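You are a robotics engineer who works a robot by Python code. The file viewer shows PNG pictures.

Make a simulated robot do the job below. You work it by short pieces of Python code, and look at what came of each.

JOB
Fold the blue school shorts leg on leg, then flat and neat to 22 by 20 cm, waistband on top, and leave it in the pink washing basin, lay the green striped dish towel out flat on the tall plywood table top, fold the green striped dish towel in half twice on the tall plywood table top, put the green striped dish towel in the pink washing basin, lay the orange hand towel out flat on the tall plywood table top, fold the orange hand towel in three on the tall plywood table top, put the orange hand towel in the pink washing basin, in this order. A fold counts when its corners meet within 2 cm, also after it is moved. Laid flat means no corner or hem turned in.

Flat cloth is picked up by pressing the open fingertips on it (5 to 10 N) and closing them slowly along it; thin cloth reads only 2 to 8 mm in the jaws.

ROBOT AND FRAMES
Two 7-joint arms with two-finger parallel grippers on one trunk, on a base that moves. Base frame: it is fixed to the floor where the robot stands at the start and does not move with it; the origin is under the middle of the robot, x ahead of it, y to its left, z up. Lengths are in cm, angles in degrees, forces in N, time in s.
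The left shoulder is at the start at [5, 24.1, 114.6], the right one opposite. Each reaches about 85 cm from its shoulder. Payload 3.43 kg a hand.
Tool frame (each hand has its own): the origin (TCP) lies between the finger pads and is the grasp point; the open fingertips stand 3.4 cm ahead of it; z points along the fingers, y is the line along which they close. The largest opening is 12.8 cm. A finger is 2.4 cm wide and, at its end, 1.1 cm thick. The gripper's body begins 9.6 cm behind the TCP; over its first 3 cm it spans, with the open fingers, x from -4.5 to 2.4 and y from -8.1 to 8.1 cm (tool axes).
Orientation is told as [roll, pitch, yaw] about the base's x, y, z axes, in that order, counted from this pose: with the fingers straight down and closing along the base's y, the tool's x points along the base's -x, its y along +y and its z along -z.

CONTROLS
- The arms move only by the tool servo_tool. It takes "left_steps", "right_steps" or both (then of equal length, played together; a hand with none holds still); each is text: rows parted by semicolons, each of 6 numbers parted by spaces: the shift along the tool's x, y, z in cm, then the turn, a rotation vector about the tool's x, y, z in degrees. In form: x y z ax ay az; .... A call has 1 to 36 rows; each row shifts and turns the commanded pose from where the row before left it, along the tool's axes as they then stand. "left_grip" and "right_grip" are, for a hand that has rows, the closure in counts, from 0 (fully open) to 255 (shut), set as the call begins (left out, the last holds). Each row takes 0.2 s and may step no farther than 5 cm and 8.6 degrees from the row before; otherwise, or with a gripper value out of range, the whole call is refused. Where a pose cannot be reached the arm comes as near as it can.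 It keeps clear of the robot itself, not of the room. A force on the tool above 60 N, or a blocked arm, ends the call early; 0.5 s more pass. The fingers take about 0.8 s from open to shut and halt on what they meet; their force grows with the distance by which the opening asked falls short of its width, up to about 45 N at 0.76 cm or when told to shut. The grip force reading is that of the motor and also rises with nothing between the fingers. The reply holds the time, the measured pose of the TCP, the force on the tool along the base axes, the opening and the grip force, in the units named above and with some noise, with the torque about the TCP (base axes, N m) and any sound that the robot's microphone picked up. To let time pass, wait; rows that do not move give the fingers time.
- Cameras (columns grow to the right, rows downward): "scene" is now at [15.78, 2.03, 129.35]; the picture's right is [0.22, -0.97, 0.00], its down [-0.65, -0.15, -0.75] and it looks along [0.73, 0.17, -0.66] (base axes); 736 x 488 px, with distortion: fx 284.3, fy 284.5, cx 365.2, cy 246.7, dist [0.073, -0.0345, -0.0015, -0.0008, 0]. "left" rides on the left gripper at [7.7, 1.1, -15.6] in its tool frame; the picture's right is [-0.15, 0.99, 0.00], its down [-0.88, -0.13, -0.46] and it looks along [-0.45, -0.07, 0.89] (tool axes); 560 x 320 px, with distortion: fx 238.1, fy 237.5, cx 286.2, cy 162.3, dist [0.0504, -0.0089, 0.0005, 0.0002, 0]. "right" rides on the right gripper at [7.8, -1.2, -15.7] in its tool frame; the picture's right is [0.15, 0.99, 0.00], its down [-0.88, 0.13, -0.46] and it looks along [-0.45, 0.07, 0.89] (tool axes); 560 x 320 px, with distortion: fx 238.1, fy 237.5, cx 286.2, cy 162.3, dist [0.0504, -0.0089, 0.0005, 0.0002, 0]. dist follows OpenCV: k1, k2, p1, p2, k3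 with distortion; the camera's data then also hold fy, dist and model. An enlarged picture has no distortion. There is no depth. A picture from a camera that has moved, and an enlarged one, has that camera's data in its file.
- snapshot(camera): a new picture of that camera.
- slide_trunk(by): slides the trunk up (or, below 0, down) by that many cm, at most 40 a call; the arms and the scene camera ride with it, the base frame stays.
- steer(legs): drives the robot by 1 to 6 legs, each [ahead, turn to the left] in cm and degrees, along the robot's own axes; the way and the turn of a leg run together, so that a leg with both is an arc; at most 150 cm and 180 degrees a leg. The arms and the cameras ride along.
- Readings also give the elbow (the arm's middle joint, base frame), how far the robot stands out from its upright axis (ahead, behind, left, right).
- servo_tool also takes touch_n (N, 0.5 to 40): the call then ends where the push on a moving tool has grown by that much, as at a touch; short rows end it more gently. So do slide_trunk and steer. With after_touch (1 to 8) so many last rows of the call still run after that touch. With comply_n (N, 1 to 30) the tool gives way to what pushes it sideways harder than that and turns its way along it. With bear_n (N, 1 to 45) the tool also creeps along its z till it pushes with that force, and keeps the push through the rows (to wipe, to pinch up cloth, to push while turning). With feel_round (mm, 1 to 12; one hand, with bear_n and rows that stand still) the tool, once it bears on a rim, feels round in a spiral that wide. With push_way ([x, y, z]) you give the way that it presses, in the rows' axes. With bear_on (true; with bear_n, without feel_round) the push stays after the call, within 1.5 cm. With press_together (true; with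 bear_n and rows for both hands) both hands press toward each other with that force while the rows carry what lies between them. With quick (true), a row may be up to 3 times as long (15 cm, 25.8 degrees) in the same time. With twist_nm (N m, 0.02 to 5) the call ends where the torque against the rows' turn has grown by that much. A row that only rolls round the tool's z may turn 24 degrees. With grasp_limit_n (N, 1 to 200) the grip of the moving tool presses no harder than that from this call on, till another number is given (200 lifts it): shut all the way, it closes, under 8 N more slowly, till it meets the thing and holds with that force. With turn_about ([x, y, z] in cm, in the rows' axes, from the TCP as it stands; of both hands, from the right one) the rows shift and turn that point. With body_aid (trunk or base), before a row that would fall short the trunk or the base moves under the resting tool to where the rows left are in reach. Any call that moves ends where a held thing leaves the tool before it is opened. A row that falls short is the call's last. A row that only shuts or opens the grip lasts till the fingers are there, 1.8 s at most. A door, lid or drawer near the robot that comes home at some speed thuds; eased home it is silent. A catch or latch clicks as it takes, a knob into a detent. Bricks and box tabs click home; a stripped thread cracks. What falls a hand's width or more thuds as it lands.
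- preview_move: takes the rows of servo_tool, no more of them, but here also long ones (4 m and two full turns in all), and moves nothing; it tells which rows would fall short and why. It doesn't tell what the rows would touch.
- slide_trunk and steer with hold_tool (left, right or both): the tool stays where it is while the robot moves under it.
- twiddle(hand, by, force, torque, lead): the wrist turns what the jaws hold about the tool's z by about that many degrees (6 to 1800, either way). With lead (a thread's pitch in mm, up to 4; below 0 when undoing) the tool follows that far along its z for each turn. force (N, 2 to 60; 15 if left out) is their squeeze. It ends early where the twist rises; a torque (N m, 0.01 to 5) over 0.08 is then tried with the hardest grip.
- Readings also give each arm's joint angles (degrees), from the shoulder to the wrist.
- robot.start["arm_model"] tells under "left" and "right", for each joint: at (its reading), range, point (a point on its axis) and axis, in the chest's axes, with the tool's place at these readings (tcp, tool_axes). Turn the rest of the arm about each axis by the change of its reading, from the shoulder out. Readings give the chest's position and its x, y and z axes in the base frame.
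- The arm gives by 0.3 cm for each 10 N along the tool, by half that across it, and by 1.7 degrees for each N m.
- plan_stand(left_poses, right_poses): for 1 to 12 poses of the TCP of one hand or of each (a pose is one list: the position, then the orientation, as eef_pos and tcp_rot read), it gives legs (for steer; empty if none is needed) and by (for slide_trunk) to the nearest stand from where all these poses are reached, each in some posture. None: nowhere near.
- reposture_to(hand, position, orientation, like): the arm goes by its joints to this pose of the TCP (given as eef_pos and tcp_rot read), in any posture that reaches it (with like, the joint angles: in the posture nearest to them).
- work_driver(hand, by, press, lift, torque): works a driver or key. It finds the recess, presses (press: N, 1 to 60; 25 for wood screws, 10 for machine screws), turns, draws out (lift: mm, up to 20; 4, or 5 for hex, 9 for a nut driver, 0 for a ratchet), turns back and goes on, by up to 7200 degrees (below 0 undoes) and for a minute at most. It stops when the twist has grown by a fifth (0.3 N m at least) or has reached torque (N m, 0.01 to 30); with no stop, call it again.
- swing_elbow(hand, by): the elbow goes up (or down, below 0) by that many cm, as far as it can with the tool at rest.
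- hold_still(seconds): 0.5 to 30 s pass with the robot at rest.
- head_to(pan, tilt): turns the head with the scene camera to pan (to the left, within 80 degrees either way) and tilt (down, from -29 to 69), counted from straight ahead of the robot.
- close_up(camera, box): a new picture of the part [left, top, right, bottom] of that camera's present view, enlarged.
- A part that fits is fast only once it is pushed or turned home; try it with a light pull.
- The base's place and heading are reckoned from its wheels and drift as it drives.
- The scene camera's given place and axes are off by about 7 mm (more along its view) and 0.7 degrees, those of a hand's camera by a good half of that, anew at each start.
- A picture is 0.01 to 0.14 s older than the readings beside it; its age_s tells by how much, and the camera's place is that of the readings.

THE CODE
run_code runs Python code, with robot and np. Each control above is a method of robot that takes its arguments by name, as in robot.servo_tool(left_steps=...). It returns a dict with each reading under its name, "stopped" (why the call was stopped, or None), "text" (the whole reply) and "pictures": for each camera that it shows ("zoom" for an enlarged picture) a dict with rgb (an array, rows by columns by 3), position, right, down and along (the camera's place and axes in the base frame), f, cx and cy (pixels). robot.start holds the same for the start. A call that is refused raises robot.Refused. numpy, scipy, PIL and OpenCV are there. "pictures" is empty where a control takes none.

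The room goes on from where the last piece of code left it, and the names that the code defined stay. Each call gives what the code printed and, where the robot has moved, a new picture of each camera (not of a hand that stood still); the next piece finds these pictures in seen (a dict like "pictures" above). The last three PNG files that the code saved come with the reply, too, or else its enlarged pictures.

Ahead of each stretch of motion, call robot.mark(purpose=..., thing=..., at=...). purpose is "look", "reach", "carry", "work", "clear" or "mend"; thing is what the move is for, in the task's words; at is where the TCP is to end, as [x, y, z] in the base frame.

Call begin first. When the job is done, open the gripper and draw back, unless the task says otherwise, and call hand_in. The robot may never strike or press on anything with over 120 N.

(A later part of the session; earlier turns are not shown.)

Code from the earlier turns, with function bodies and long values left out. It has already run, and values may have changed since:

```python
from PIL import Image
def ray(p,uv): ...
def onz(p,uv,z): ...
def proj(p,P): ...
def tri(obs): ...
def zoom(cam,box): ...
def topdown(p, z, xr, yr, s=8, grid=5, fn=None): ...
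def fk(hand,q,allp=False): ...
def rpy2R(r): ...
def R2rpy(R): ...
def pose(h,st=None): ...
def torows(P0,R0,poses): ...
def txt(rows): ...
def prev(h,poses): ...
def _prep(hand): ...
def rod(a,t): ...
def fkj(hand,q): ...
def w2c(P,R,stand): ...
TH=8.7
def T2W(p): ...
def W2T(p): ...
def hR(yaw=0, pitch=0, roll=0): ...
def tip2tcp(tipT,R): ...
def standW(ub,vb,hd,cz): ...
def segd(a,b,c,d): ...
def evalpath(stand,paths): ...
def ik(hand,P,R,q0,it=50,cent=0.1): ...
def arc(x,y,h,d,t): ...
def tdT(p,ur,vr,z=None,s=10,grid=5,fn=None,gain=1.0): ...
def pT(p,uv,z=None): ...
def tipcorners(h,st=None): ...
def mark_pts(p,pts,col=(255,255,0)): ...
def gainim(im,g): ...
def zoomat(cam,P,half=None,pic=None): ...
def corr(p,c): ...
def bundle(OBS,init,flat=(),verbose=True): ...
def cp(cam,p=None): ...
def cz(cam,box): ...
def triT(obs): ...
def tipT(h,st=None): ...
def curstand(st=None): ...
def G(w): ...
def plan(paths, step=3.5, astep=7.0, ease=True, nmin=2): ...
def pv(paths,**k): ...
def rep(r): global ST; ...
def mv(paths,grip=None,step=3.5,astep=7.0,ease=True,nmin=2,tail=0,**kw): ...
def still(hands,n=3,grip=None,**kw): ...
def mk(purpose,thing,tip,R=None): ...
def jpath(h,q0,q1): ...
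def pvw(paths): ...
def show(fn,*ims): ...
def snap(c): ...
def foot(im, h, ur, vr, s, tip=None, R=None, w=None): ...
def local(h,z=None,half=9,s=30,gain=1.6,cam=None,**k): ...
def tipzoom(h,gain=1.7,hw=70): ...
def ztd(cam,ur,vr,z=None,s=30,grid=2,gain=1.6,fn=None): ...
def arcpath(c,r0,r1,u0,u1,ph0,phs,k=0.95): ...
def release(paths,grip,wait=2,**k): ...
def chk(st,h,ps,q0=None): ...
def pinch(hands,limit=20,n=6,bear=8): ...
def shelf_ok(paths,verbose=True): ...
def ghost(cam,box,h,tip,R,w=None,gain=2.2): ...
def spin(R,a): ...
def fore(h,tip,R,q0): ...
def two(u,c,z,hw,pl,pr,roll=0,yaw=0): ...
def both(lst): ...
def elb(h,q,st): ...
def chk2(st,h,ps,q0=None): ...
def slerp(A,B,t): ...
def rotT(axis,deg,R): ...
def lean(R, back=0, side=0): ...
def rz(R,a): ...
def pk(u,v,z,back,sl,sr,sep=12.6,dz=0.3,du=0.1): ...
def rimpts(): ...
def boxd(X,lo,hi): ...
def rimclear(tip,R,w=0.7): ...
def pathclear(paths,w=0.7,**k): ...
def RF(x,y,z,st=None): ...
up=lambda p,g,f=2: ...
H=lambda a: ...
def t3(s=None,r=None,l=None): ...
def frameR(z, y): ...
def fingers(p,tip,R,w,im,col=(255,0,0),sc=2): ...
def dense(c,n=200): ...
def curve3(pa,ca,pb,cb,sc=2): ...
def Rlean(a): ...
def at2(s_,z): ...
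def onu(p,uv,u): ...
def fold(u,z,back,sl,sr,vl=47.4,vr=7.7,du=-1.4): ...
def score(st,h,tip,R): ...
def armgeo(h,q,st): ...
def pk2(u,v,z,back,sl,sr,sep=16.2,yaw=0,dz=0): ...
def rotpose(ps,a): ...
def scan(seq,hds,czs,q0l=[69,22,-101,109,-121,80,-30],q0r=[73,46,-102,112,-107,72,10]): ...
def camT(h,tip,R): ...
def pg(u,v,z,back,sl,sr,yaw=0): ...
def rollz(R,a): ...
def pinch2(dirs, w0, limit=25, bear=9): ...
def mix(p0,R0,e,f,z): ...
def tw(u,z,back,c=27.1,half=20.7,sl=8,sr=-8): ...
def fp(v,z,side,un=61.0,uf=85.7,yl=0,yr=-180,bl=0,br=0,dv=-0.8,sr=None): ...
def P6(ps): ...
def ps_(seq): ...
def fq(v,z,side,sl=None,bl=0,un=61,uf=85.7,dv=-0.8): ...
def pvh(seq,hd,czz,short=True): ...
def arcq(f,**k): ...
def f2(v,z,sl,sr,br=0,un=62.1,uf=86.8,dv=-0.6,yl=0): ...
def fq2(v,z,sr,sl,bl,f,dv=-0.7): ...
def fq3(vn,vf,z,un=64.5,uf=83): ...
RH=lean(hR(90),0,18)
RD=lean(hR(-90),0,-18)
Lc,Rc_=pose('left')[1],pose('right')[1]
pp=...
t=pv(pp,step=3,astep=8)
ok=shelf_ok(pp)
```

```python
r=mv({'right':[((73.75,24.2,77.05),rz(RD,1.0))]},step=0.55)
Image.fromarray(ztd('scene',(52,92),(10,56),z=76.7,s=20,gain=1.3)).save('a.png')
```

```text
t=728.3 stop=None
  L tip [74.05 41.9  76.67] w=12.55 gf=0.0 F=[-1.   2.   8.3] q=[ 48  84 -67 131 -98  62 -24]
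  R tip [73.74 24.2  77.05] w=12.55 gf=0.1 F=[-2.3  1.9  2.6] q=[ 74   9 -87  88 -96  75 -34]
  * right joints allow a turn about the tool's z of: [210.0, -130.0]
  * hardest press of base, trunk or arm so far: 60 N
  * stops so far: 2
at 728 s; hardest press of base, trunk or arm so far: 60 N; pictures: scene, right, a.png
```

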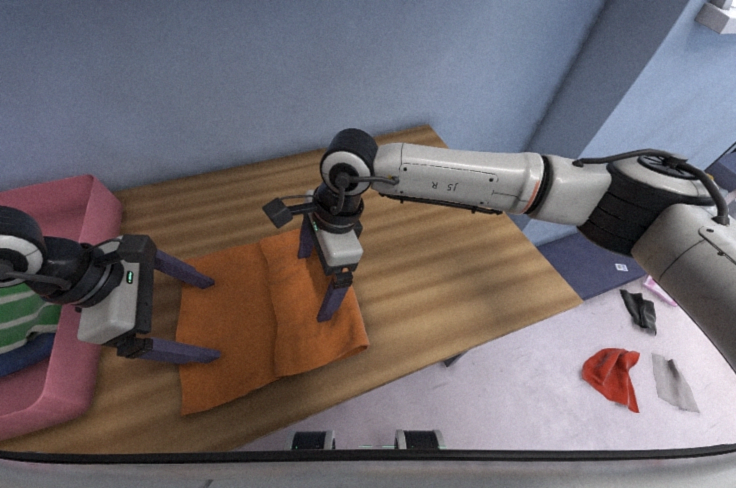

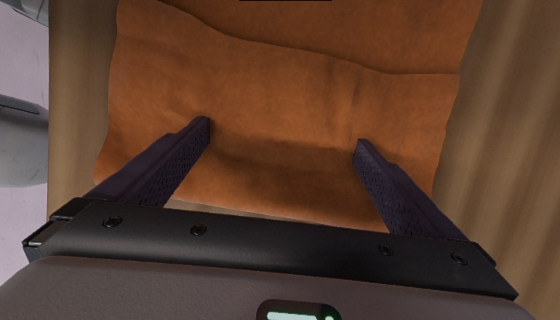

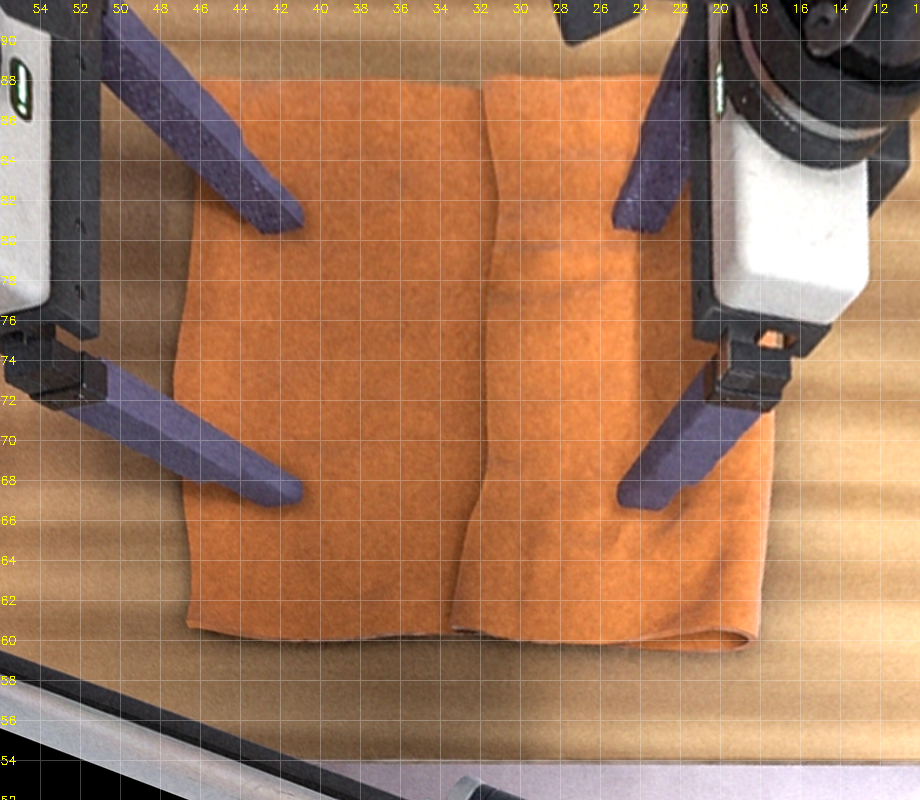

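```python
r=mv({'right':[((73.7,22.55,77.05),rz(RD,4.2))]},step=0.45)
Image.fromarray(ztd('scene',(52,92),(10,56),z=76.7,s=20,gain=1.3)).save('a.png')
```

```text
t=729.7 stop=None
  L tip [74.05 41.9  76.67] w=12.55 gf=0.1 F=[-1.   1.9  8. ] q=[ 48  84 -67 131 -98  62 -24]
  R tip [73.69 22.54 77.05] w=12.55 gf=0.1 F=[-1.6  1.4  2. ] q=[ 74  11 -87  88 -95  76 -39]
  * right joints allow a turn about the tool's z of: [210.0, -130.0]
  * hardest press of base, trunk or arm so far: 60 N
  * stops so far: 2
at 730 s; hardest press of base, trunk or arm so far: 60 N; pictures: scene, right, a.png
```

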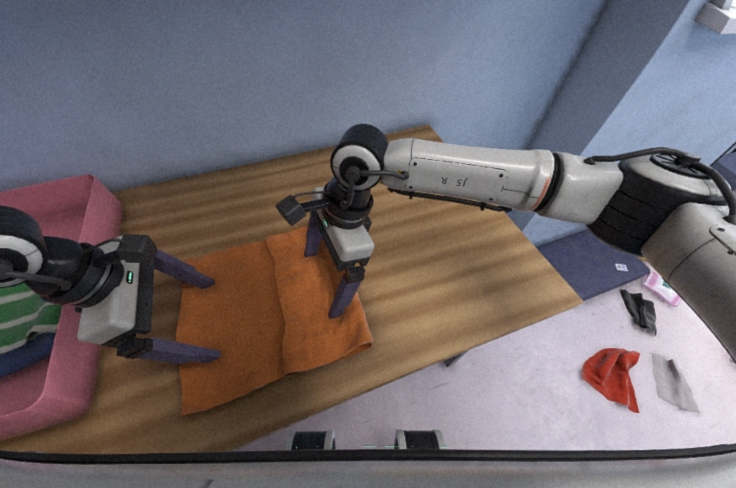

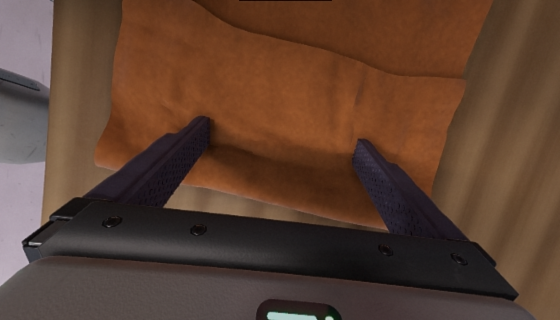

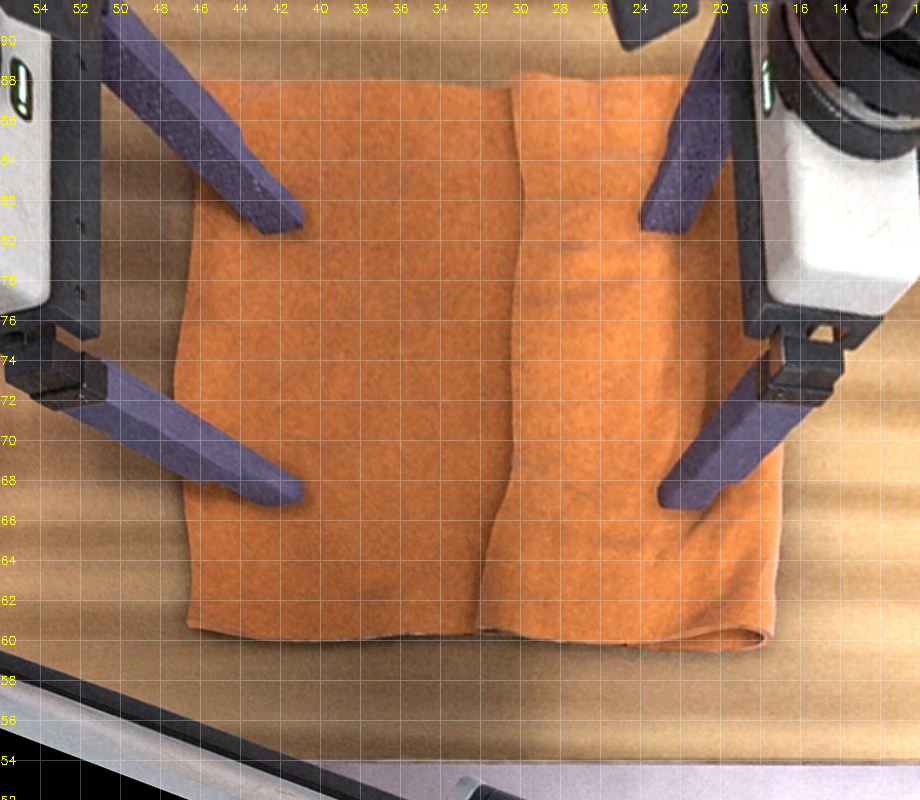

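```python
RD2=rz(RD,10.3)
r=mv({'right':[((73.7,21.6,77.05),RD2)]},step=0.4,astep=2)
Image.fromarray(ztd('scene',(52,92),(10,56),z=76.7,s=20,gain=1.3)).save('a.png')
def f2(v,z,sl,sr,br=0,un=62.3,uf=86.0,dv=-0.6,yl=0):
    return ((un,v,z),lean(hR(yl),0,sl)),((uf,v+dv,z),lean(hR(-180),br,sr))
for hd in (8,11,14):
    seq=[f2(45.6,84,4,4,3),f2(45.6,75.9,4,4,3),f2(42,84,0,0,3),f2(32,89,0,-8,3),f2(23,83,0,-12),f2(19.8,77.8,0,-12),f2(16.5,78.2,6,-12),f2(19,76,-4,-4,un=64,uf=84)]
    print('F2',hd,pvh(seq,hd,111.7))
```

```text
t=731.1 stop=None
  L tip [74.05 41.9  76.67] w=12.55 gf=0.0 F=[-1.3  1.4  8.5] q=[ 48  84 -67 131 -98  62 -24]
  R tip [73.68 21.71 77.04] w=12.55 gf=0.1 F=[-1.1  1.9  2.9] q=[ 74  11 -86  86 -92  77 -48]
  * right joints allow a turn about the tool's z of: [220.0, -120.0]
  * hardest press of base, trunk or arm so far: 60 N
  * stops so far: 2
F2 8 right hand would fall short: row 2 (row 2: the arm would meet the robot's body; short by 8.0 cm and 2.0 degrees
F2 11 left hand would fall short: row 8 (row 8: the arm would meet the robot's body; short by 1.1 cm and 3.0 degrees
F2 14 left hand would fall short: row 8 (row 8: the arm would meet the robot's body; short by 3.2 cm and 9.0 degrees
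at 731 s; hardest press of base, trunk or arm so far: 60 N; pictures: scene, right, a.png
```

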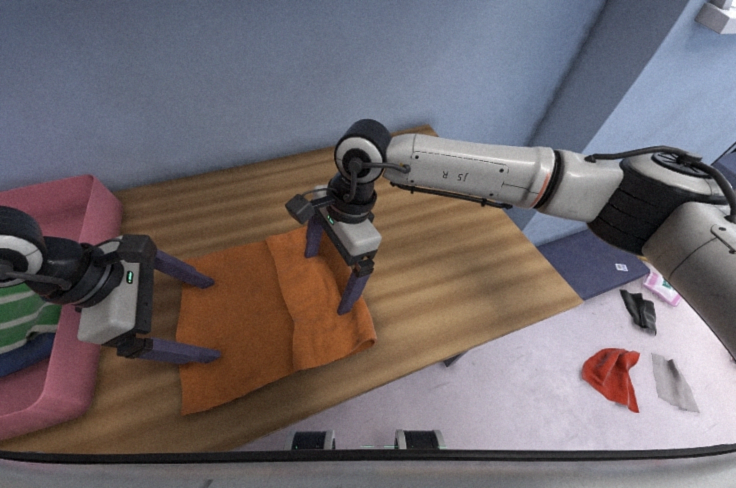

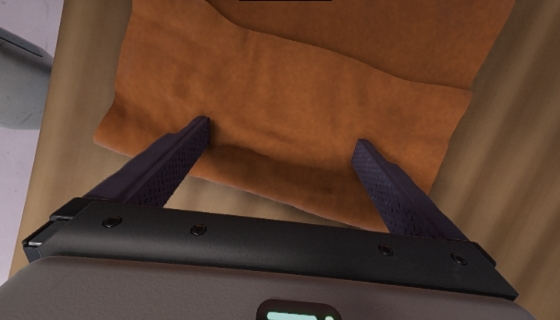

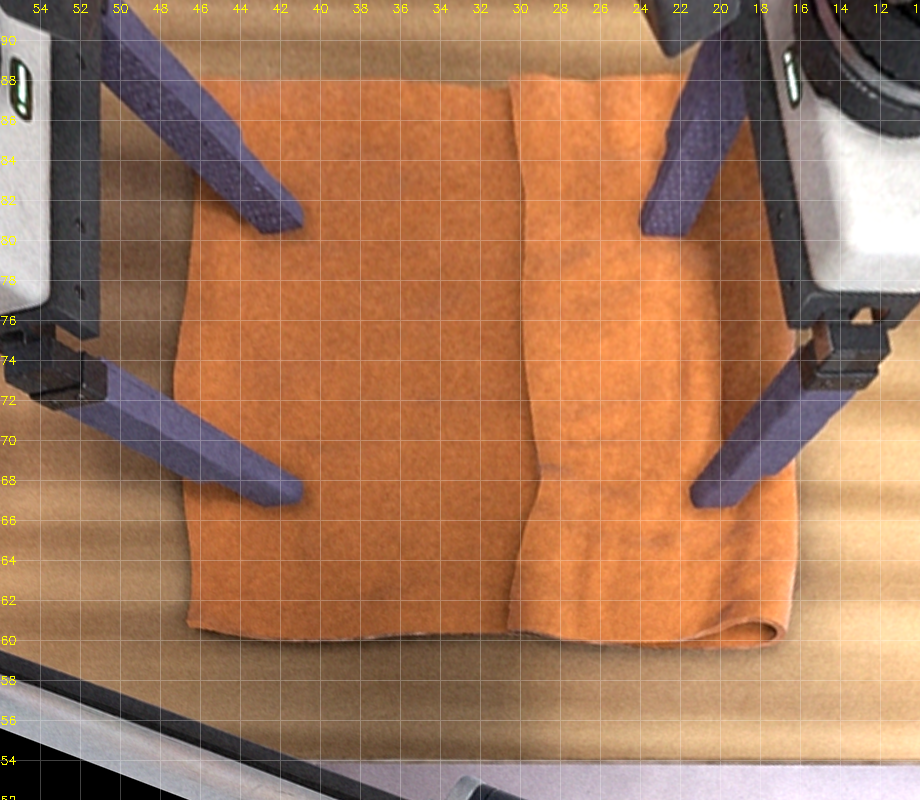

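```python
h0=curstand()[2]-TH
hl,hr=f2(45.6,82,4,4,3)
eL,eR=rotpose(hl,h0-11),rotpose(hr,h0-11);print(eL[0],eR[0])
Lc,Rc_=pose('left')[1],pose('right')[1]
pp={'left':[((74,42,80),Lc),((69.5,38,83.5),slerp(Lc,eL[1],0.5)),eL],'right':[((73.7,21.7,80.3),Rc_),((82,16,83.5),slerp(Rc_,eR[1],0.5)),eR]}
t=pv(pp,step=3,astep=8.2);print(t);ok=shelf_ok(pp)
if ok and 'every row' in t:
    mk('reach','orange hand towel',*hl)
    r=mv({h:pp[h][:1] for h in pp},step=2.5)
    r=mv({h:pp[h][1:] for h in pp},grip={'left':3.2,'right':3.2},step=3,astep=8.2)
    if not r['stopped']: r=rep(robot.steer(legs=[[0,11-h0]]))
    print(curstand()[2]-TH)
    Image.fromarray(ztd('scene',(52,92),(10,56),z=76.7,s=20,gain=1.3)).save('a.png')
    show('b.png',local('left',half=6,s=45,gain=1.3,tip=(62.3,45.6,76.2)),local('right',half=6,s=45,gain=1.3,tip=(86,45,76.2)))
```

```text
(np.float64(66.85926398158986), np.float64(28.03563365577858), 82) (np.float64(86.74400451292018), np.float64(15.12644723673307), 82)
19 rows: every row is in reach
highest point under the shelf: 115.8
t=732.2 stop=None
  L tip [73.97 41.98 79.7 ] w=12.55 gf=0.1 F=[-0.5  2.1 -1.1] q=[ 50  86 -64 133 -94  66 -24]
  R tip [73.76 21.61 80.22] w=12.55 gf=0.0 F=[-2.7 -2.3  0.4] q=[ 77  11 -84  88 -90  80 -46]
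  * left joints allow a turn about the tool's z of: [140.0, -190.0]
  * right joints allow a turn about the tool's z of: [220.0, -120.0]
  * hardest press of base, trunk or arm so far: 60 N
  * stops so far: 2
t=736.1 stop=None
  L tip [66.84 27.98 82.03] w=3.23 gf=0.0 F=[-0.6  1.9 -0.2] q=[  67   39  -72  131 -101  100 -103]
  R tip [86.73 15.13 82.  ] w=3.20 gf=0.0 F=[-0.4 -0.9  2.6] q=[ 86 -12 -88  42 -99  91  66]
  * left joints allow a turn about the tool's z of: [70.0, -280.0]
  * right joints allow a turn about the tool's z of: [110.0, -230.0]
  * hardest press of base, trunk or arm so far: 60 N
  * stops so far: 2
t=738.3 stop=None
  L tip [62.24 45.6  82.04] w=3.23 gf=0.0 F=[-0.2  1.8 -0.7] q=[  67   39  -72  131 -102  100 -103]
  R tip [85.87 45.09 82.  ] w=3.20 gf=0.1 F=[-1.1 -2.3  0.2] q=[ 86 -12 -88  43 -99  91  66]
  * hardest press of base, trunk or arm so far: 60 N
  * stops so far: 2
11.151921198730562
at 738 s; hardest press of base, trunk or arm so far: 60 N; pictures: scene, right, left, a.png, b.png
```

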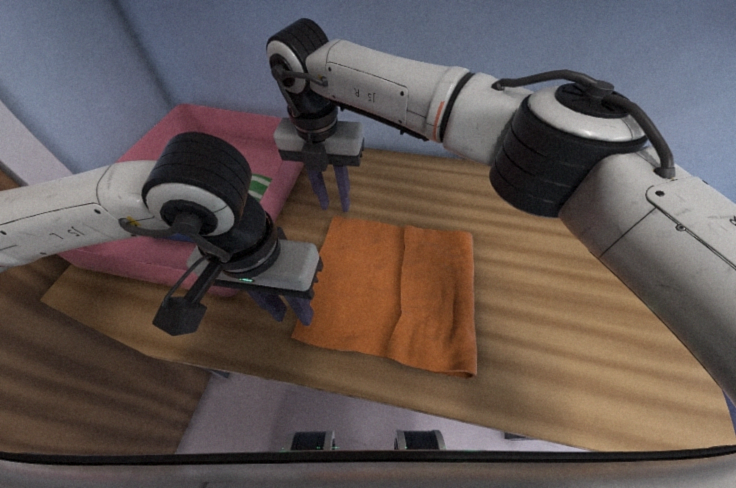

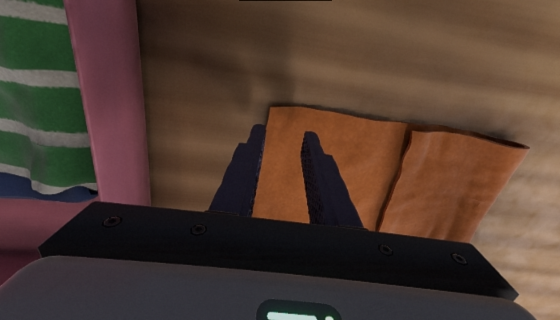

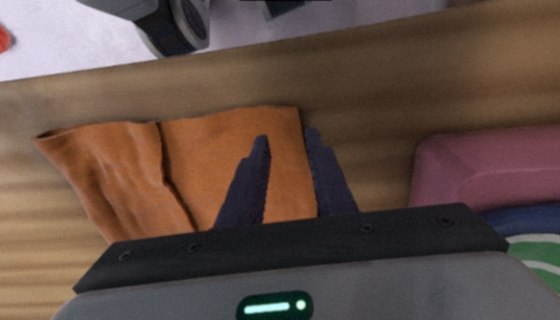

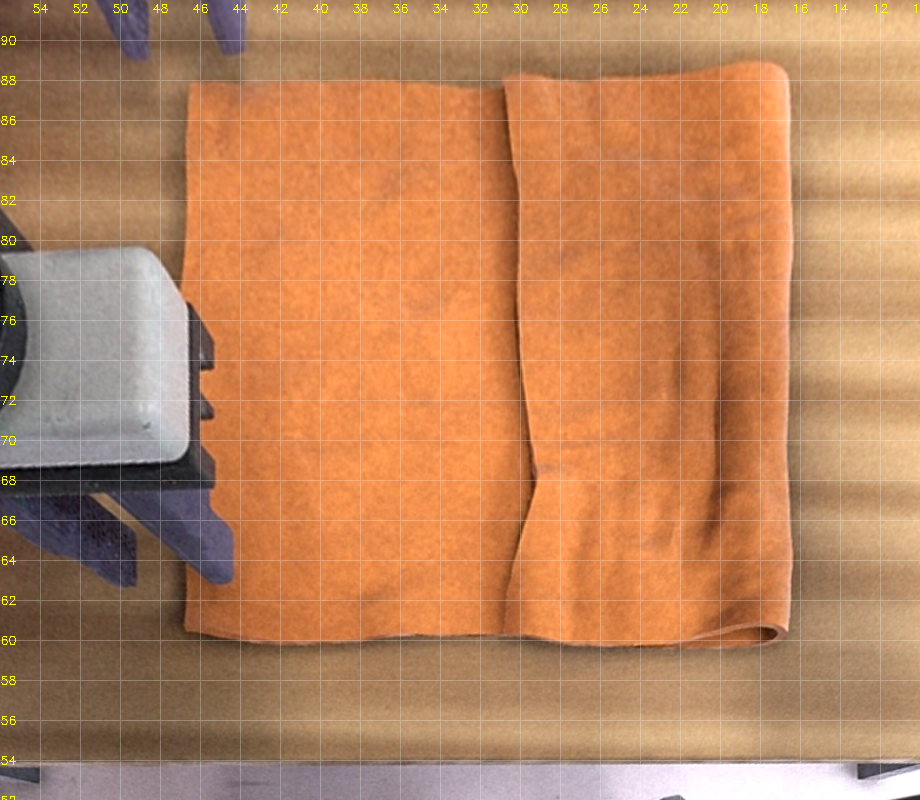

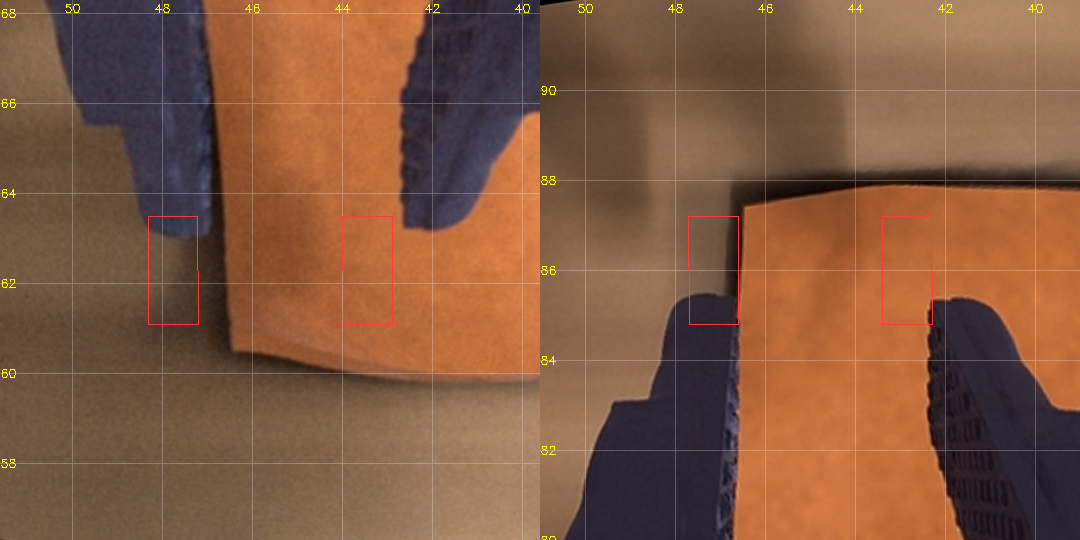

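```python
RLg,RRg=hl[1],hr[1]
mk('reach','orange hand towel',(62.1,45.65,76.2),RLg)
r=mv({'left':[((62.1,45.65,78),RLg)],'right':[((85.9,45.65,78),RRg)]},grip={'left':2.8,'right':2.8},step=2)
r=mv({'left':[((62.1,45.65,75.8),RLg)],'right':[((85.9,45.65,75.8),RRg)]},step=0.6,touch_n=6)
r=pinch2({'left':-1,'right':1},2.8,limit=20,bear=8)
show('a.png',tipzoom('left',1.3),tipzoom('right',1.3))
Image.fromarray(ztd('scene',(52,92),(10,56),z=76.7,s=20,gain=1.3)).save('b.png')
```

```text
t=739.5 stop=None
  L tip [62.1  45.66 77.97] w=2.83 gf=0.0 F=[-0.6  2.1 -1.7] q=[  62   40  -76  130 -108   96 -105]
  R tip [85.92 45.61 77.96] w=2.80 gf=0.1 F=[ 0.2 -0.4 -0.5] q=[  82  -15  -90   38 -101   87   64]
  * left joints allow a turn about the tool's z of: [70.0, -280.0]
  * right joints allow a turn about the tool's z of: [110.0, -230.0]
  * hardest press of base, trunk or arm so far: 60 N
  * stops so far: 2
t=741.2 stop=stopped in row 5 (right hand): the force on the tool changed by as much as was asked; the commanded pose now lies on the row's line, as far along as the tool got
  L tip [62.07 45.65 76.29] w=2.83 gf=0.1 F=[-0.4  2.1  0.5] q=[  61   40  -78  128 -111   94 -107]
  R tip [85.91 45.71 76.3 ] w=2.80 gf=0.1 F=[-0.8 -1.2  1.6] q=[  80  -17  -91   35 -101   86   64]
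  * left joints allow a turn about the tool's z of: [70.0, -290.0]
  * right joints allow a turn about the tool's z of: [110.0, -230.0]
  * hardest press of base, trunk or arm so far: 60 N
  * stops so far: 2
  * stopped in row 5 (right hand): the force on the tool changed by as much as was asked; the commanded pose now lies on the row's line, as far along as the tool got
t=742.0 stop=None
  L tip [62.08 45.64 76.21] w=2.83 gf=0.1 F=[-1.8  3.4  8.2] q=[  60   40  -78  128 -111   94 -107]
  R tip [85.89 45.7  76.25] w=2.80 gf=0.1 F=[-0.9 -2.   8.9] q=[  80  -17  -91   34 -101   86   64]
  * left joints allow a turn about the tool's z of: [70.0, -290.0]
  * right joints allow a turn about the tool's z of: [110.0, -230.0]
  * hardest press of base, trunk or arm so far: 60 N
  * stops so far: 2
t=745.6 stop=None
  L tip [62.15 44.43 76.28] w=0.88 gf=4.6 F=[-1.1  5.5  8.2] q=[  61   37  -78  128 -112   95 -105]
  R tip [85.84 44.46 76.47] w=0.40 gf=16.5 F=[-0.5 -2.9  8.7] q=[  81  -12  -91   42 -102   86   67]
  * left joints allow a turn about the tool's z of: [70.0, -290.0]
  * right joints allow a turn about the tool's z of: [110.0, -230.0]
  * hardest press of base, trunk or arm so far: 60 N
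  * stops so far: 2
t=746.7 stop=None
  L tip [62.12 44.34 76.33] w=0.53 gf=17.7 F=[-0.2  3.6  8. ] q=[  61   37  -78  128 -111   95 -105]
  R tip [85.88 44.36 76.51] w=0.33 gf=19.9 F=[-0.5 -3.3 10.6] q=[  81  -12  -91   42 -102   86   67]
  * left joints allow a turn about the tool's z of: [70.0, -290.0]
  * right joints allow a turn about the tool's z of: [110.0, -230.0]
  * hardest press of base, trunk or arm so far: 60 N
  * stops so far: 2
at 747 s; hardest press of base, trunk or arm so far: 60 N; pictures: scene, right, left, a.png, b.png
```

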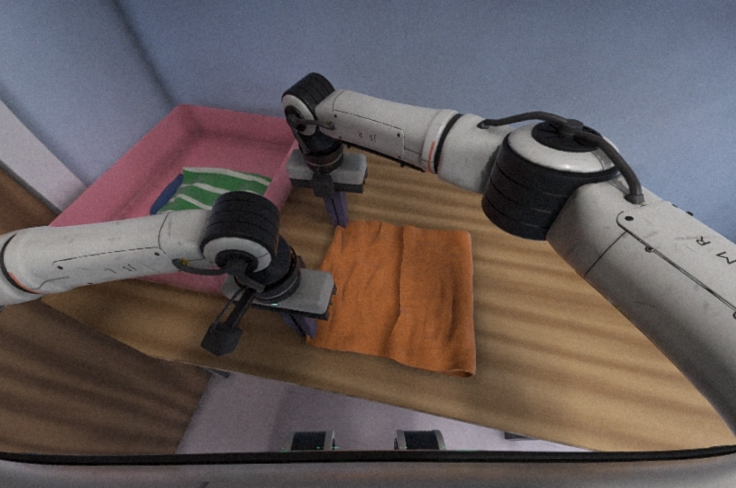

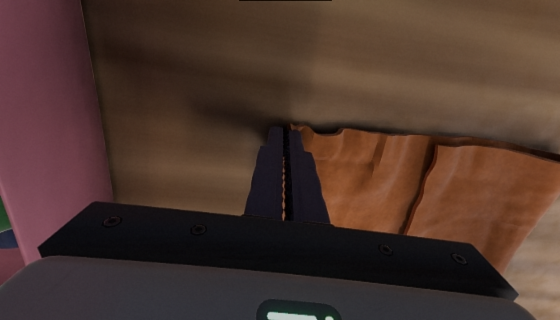

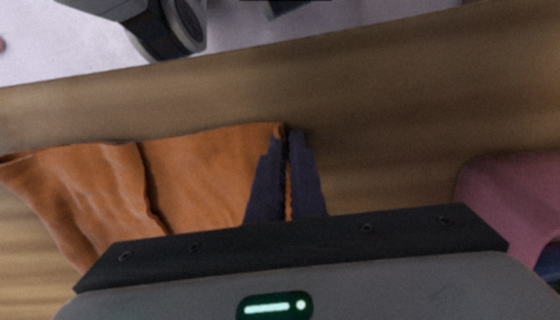

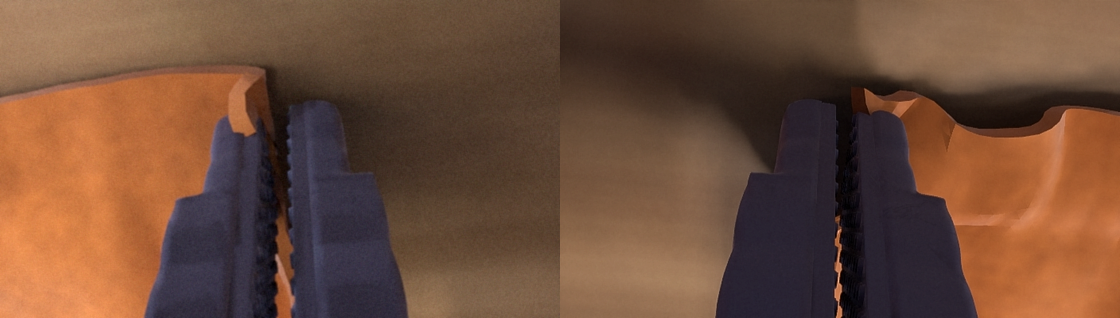

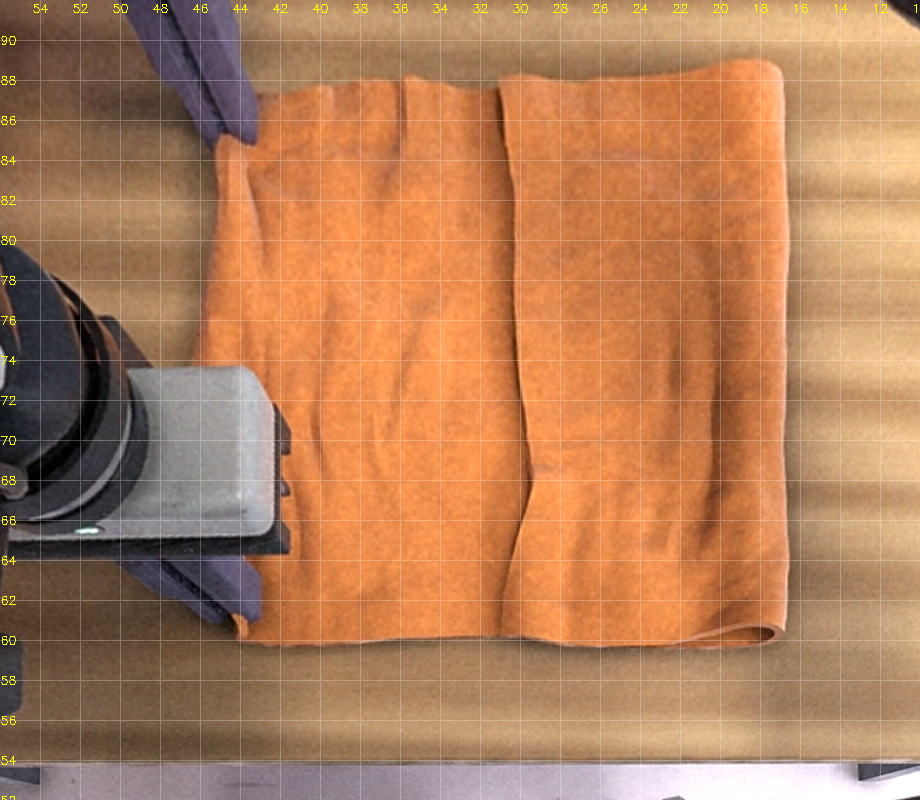

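```python
def f2b(v,z,sl,sr,br,f,dv=0.0):
    return ((62.1-f*0.4,v,z),lean(hR(0),0,sl)),((85.9-f*0.0,v+dv,z),lean(hR(-180),br,sr))
mk('work','orange hand towel',(61.7,19.5,79),hR(0))
r=mv(both([f2b(44.0,78.5,4,4,3,0),f2b(42.8,81,3,2,3,0.1)]),step=1.5)
show('a.png',tipzoom('left',1.3),tipzoom('right',1.3))
Z=cz('scene',[290,180,410,260]);Image.fromarray(gainim(Z['rgb'],1.3)).save('b.png')
```

```text
t=748.2 stop=None
  L tip [62.06 42.81 80.62] w=0.33 gf=17.0 F=[ 0.   0.7 -1.1] q=[  67   32  -77  129 -104   99  -98]
  R tip [85.86 42.87 80.57] w=0.30 gf=18.9 F=[-3.  -1.6  0.9] q=[ 84  -5 -88  54 -99  89  70]
  * left joints allow a turn about the tool's z of: [70.0, -270.0]
  * right joints allow a turn about the tool's z of: [100.0, -240.0]
  * hardest press of base, trunk or arm so far: 60 N
  * stops so far: 2
at 748 s; hardest press of base, trunk or arm so far: 60 N; pictures: scene, right, left, a.png, b.png
```

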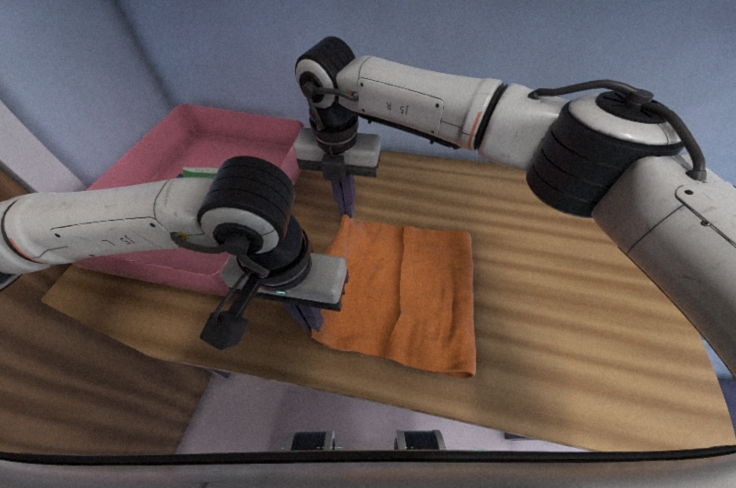

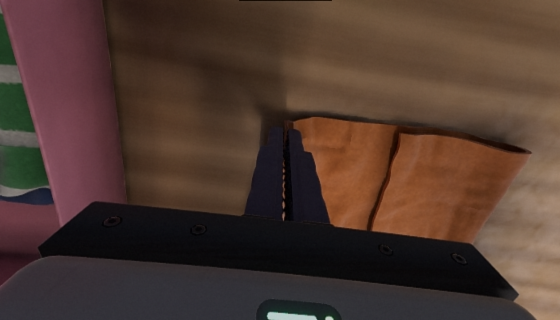

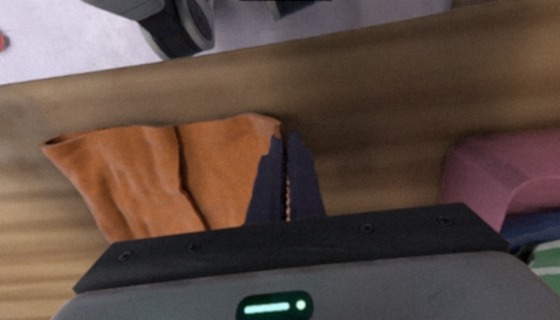

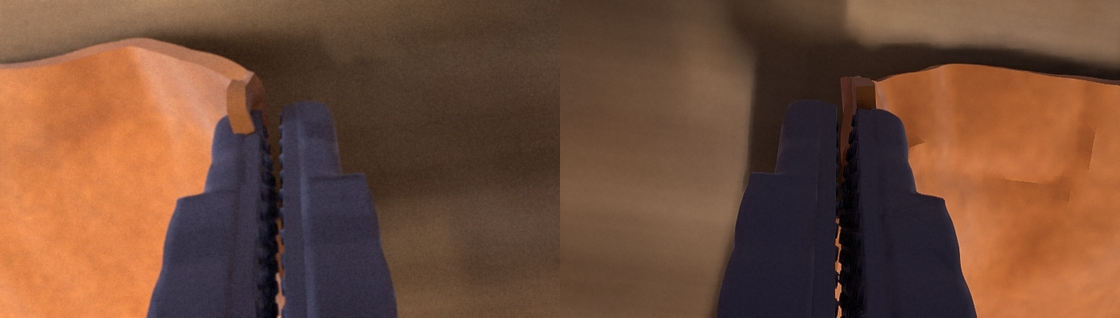

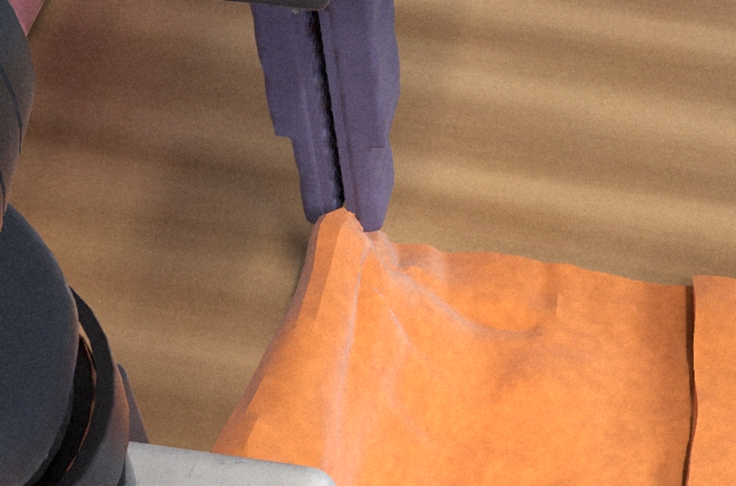

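```python
arc2=both([f2b(38.3,85.5,1,-2,3,0.3),f2b(31.3,87.8,0,-8,2,0.55),f2b(24.5,85.3,0,-12,0,0.85,dv=-0.3),f2b(20.6,81,0,-16,0,1,dv=-0.6)])
t=pv(arc2,step=2.2);print(t)
if 'every row' in t: r=mv(arc2,step=2.2)
Image.fromarray(ztd('right',(80,92),(11,38),z=77.2,s=40,gain=1.4)).save('a.png')
Image.fromarray(ztd('left',(55,67),(11,38),z=77.2,s=40,gain=1.4)).save('b.png')
show('c.png',tipzoom('left',1.3,hw=45),tipzoom('right',1.3,hw=45))
```

```text
14 rows: every row is in reach
t=751.4 stop=None
  L tip [61.79 20.58 81.02] w=0.33 gf=16.7 F=[-0.3  2.9 -1.4] q=[ 82 -12 -91  98 -97  91 -81]
  R tip [85.77 19.96 80.93] w=0.30 gf=19.2 F=[-4.6 -2.2 -1.3] q=[ 74  49 -77  97 -91  79  57]
  * left joints allow a turn about the tool's z of: [90.0, -260.0]
  * right joints allow a turn about the tool's z of: [110.0, -220.0]
  * hardest press of base, trunk or arm so far: 60 N
  * stops so far: 2
at 751 s; hardest press of base, trunk or arm so far: 60 N; pictures: scene, right, left, a.png, b.png, c.png
```

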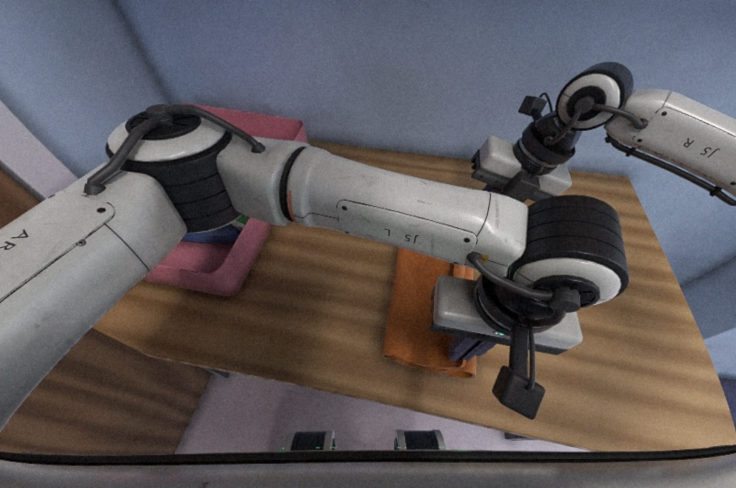

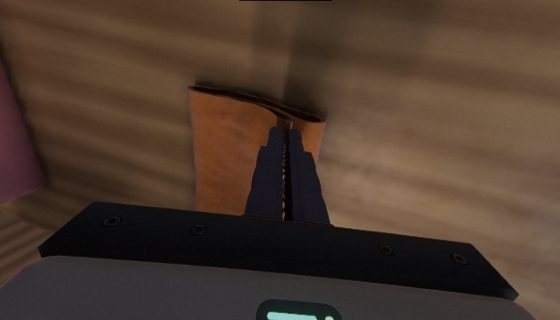

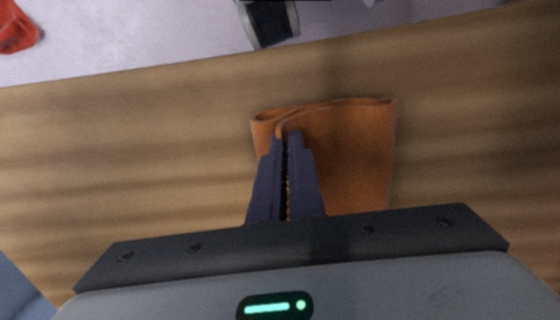

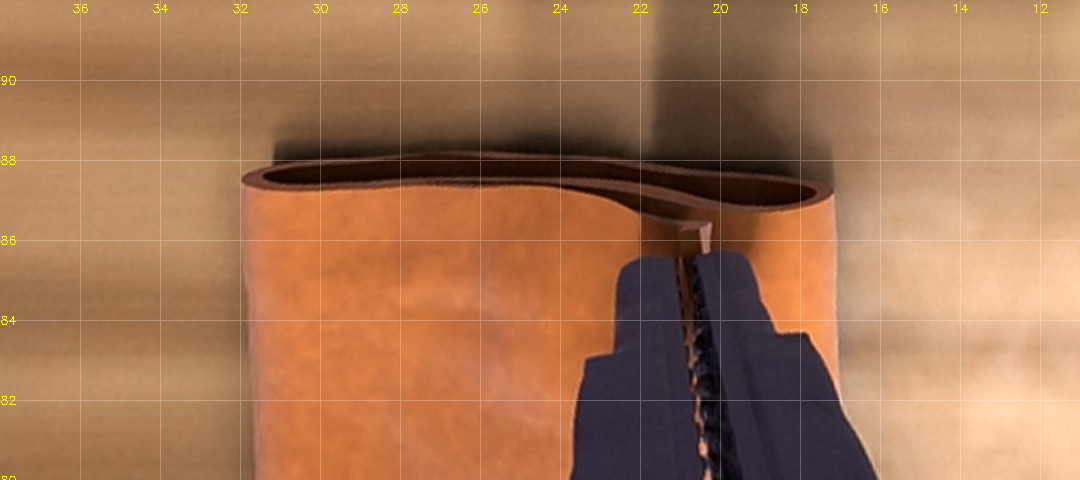

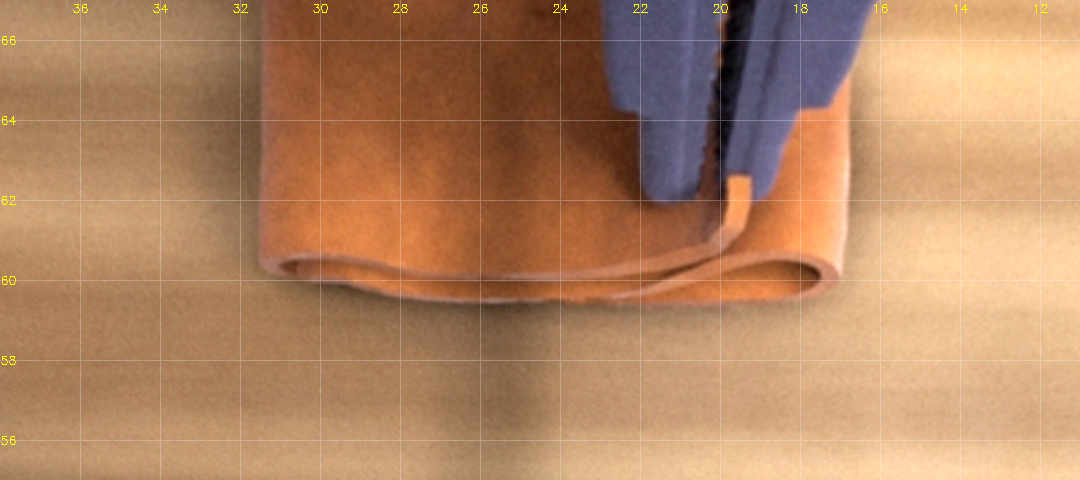

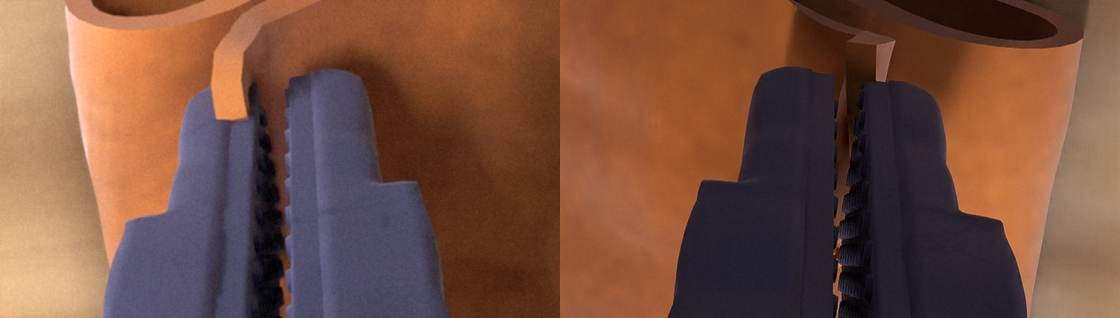

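```python
dn={'left':[((61.65,19.25,79.4),lean(hR(0),0,-1))],'right':[((85.85,18.5,79.4),lean(hR(-180),0,-18))]}
t=pv(dn,step=0.7);print(t)
upp={'left':[((61.65,18.6,80.5),lean(hR(0),0,1)),((62.2,18.6,83.5),lean(hR(0),0,1))],'right':[((85.85,17.8,80.7),lean(hR(-180),0,-15)),((85.3,18,83.5),lean(hR(-180),0,-8))]}
if 'every row' in t:
    r=mv(dn,step=0.7,nmin=3)
    mk('clear','orange hand towel',*upp['left'][-1])
    print(pv(upp,step=1.5))
    r=release(upp,{'left':4.0,'right':4.0},wait=3,step=1.5)
Image.fromarray(ztd('right',(80,92),(11,38),z=77.6,s=40,gain=1.4)).save('a.png')
Image.fromarray(ztd('left',(55,67),(11,38),z=77.6,s=40,gain=1.4)).save('b.png')
show('c.png',tipzoom('left',1.3,hw=60),tipzoom('right',1.3,hw=60))
```

```text
5 rows: every row is in reach
t=752.7 stop=None
  L tip [61.74 19.25 79.46] w=0.33 gf=16.7 F=[1.4 0.9 0.7] q=[ 81 -16 -94  93 -98  90 -82]
  R tip [85.83 18.47 79.41] w=0.30 gf=19.3 F=[-5.3 -0.1 -0.5] q=[ 72  52 -77  97 -91  75  53]
  * left joints allow a turn about the tool's z of: [90.0, -190.0]
  * right joints allow a turn about the tool's z of: [120.0, -220.0]
  * hardest press of base, trunk or arm so far: 60 N
  * stops so far: 2
5 rows: every row is in reach
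t=756.7 stop=None
  L tip [62.08 18.71 83.4 ] w=4.03 gf=0.1 F=[-0.4  0.1 -1.8] q=[ 84 -15 -88  94 -95  92 -82]
  R tip [85.46 18.02 83.48] w=4.00 gf=0.1 F=[-0.2 -2.9  0.4] q=[ 79  48 -78  98 -93  88  61]
  * left joints allow a turn about the tool's z of: [90.0, -250.0]
  * right joints allow a turn about the tool's z of: [110.0, -230.0]
  * hardest press of base, trunk or arm so far: 60 N
  * stops so far: 2
at 757 s; hardest press of base, trunk or arm so far: 60 N; pictures: scene, right, left, a.png, b.png, c.png
```

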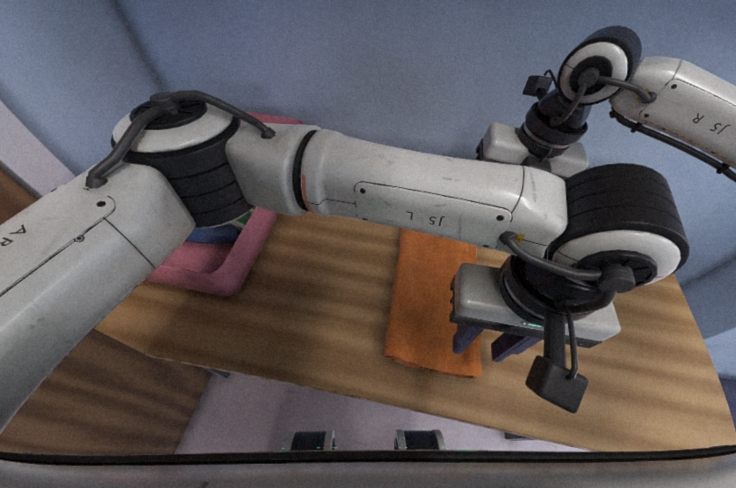

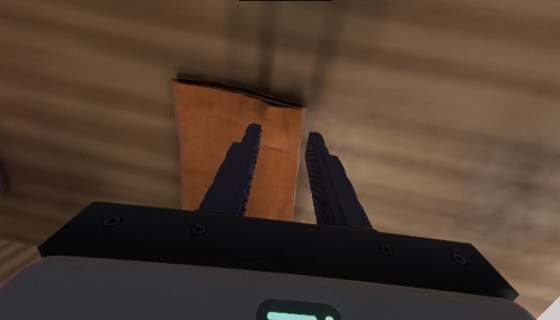

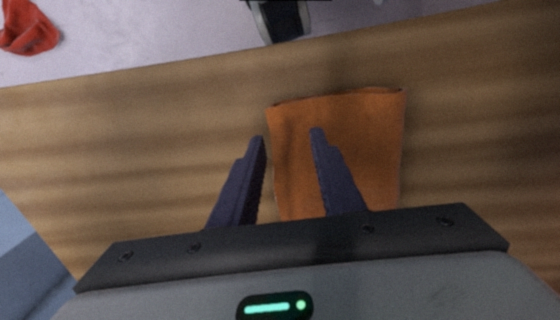

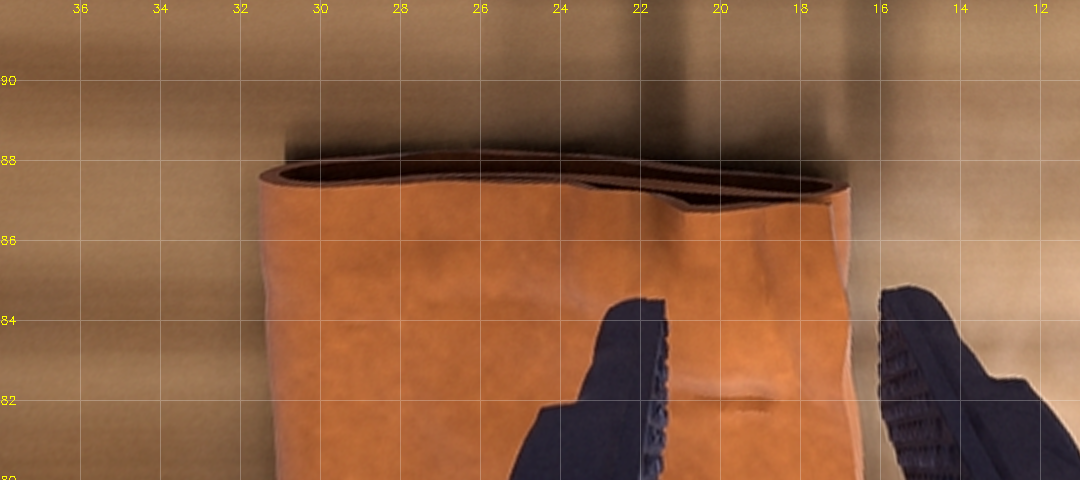

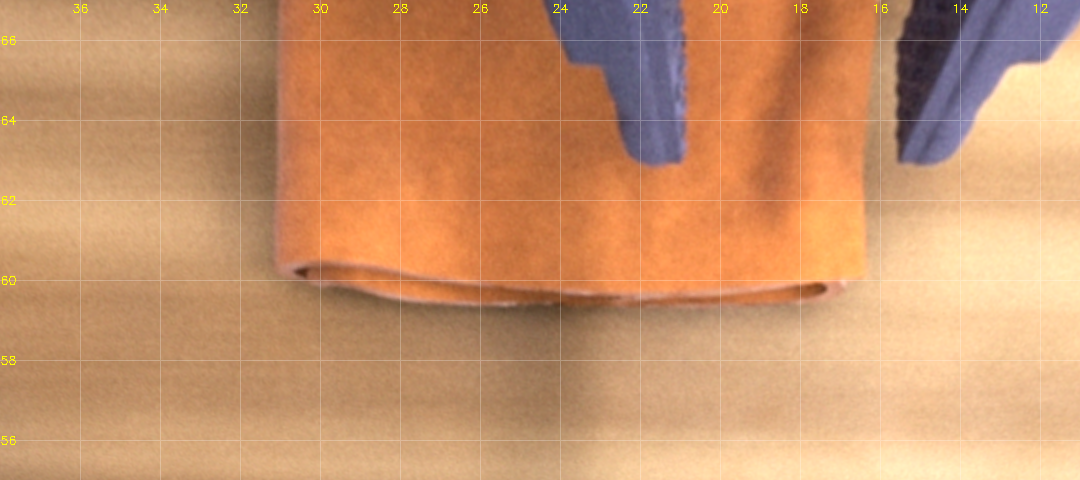

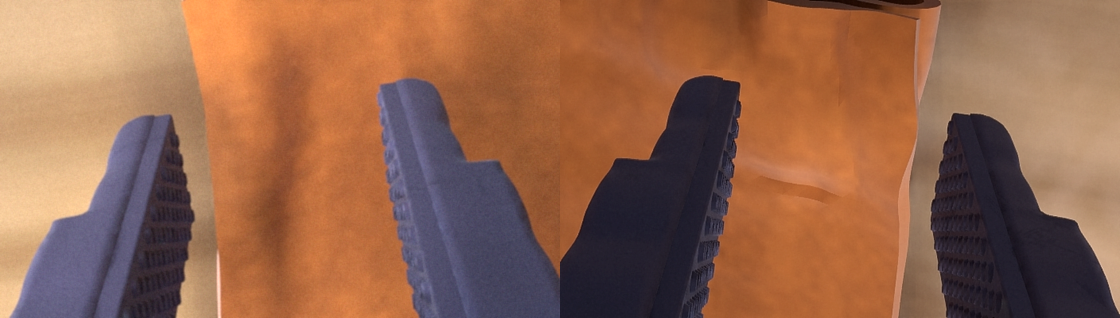

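```python
r=robot.hold_still(seconds=1.5)
Zs=cz('scene',[375,335,500,390]);Zl=cz('left',[255,75,415,125]);Zr=cz('right',[165,65,320,120])
Image.fromarray(gainim(Zs['rgb'],1.3)).save('a.png');show('b.png',up(Zl,1.3));show('c.png',up(Zr,1.5))
```

```text
at 758 s; hardest press of base, trunk or arm so far: 60 N; pictures: scene, a.png, b.png, c.png
```

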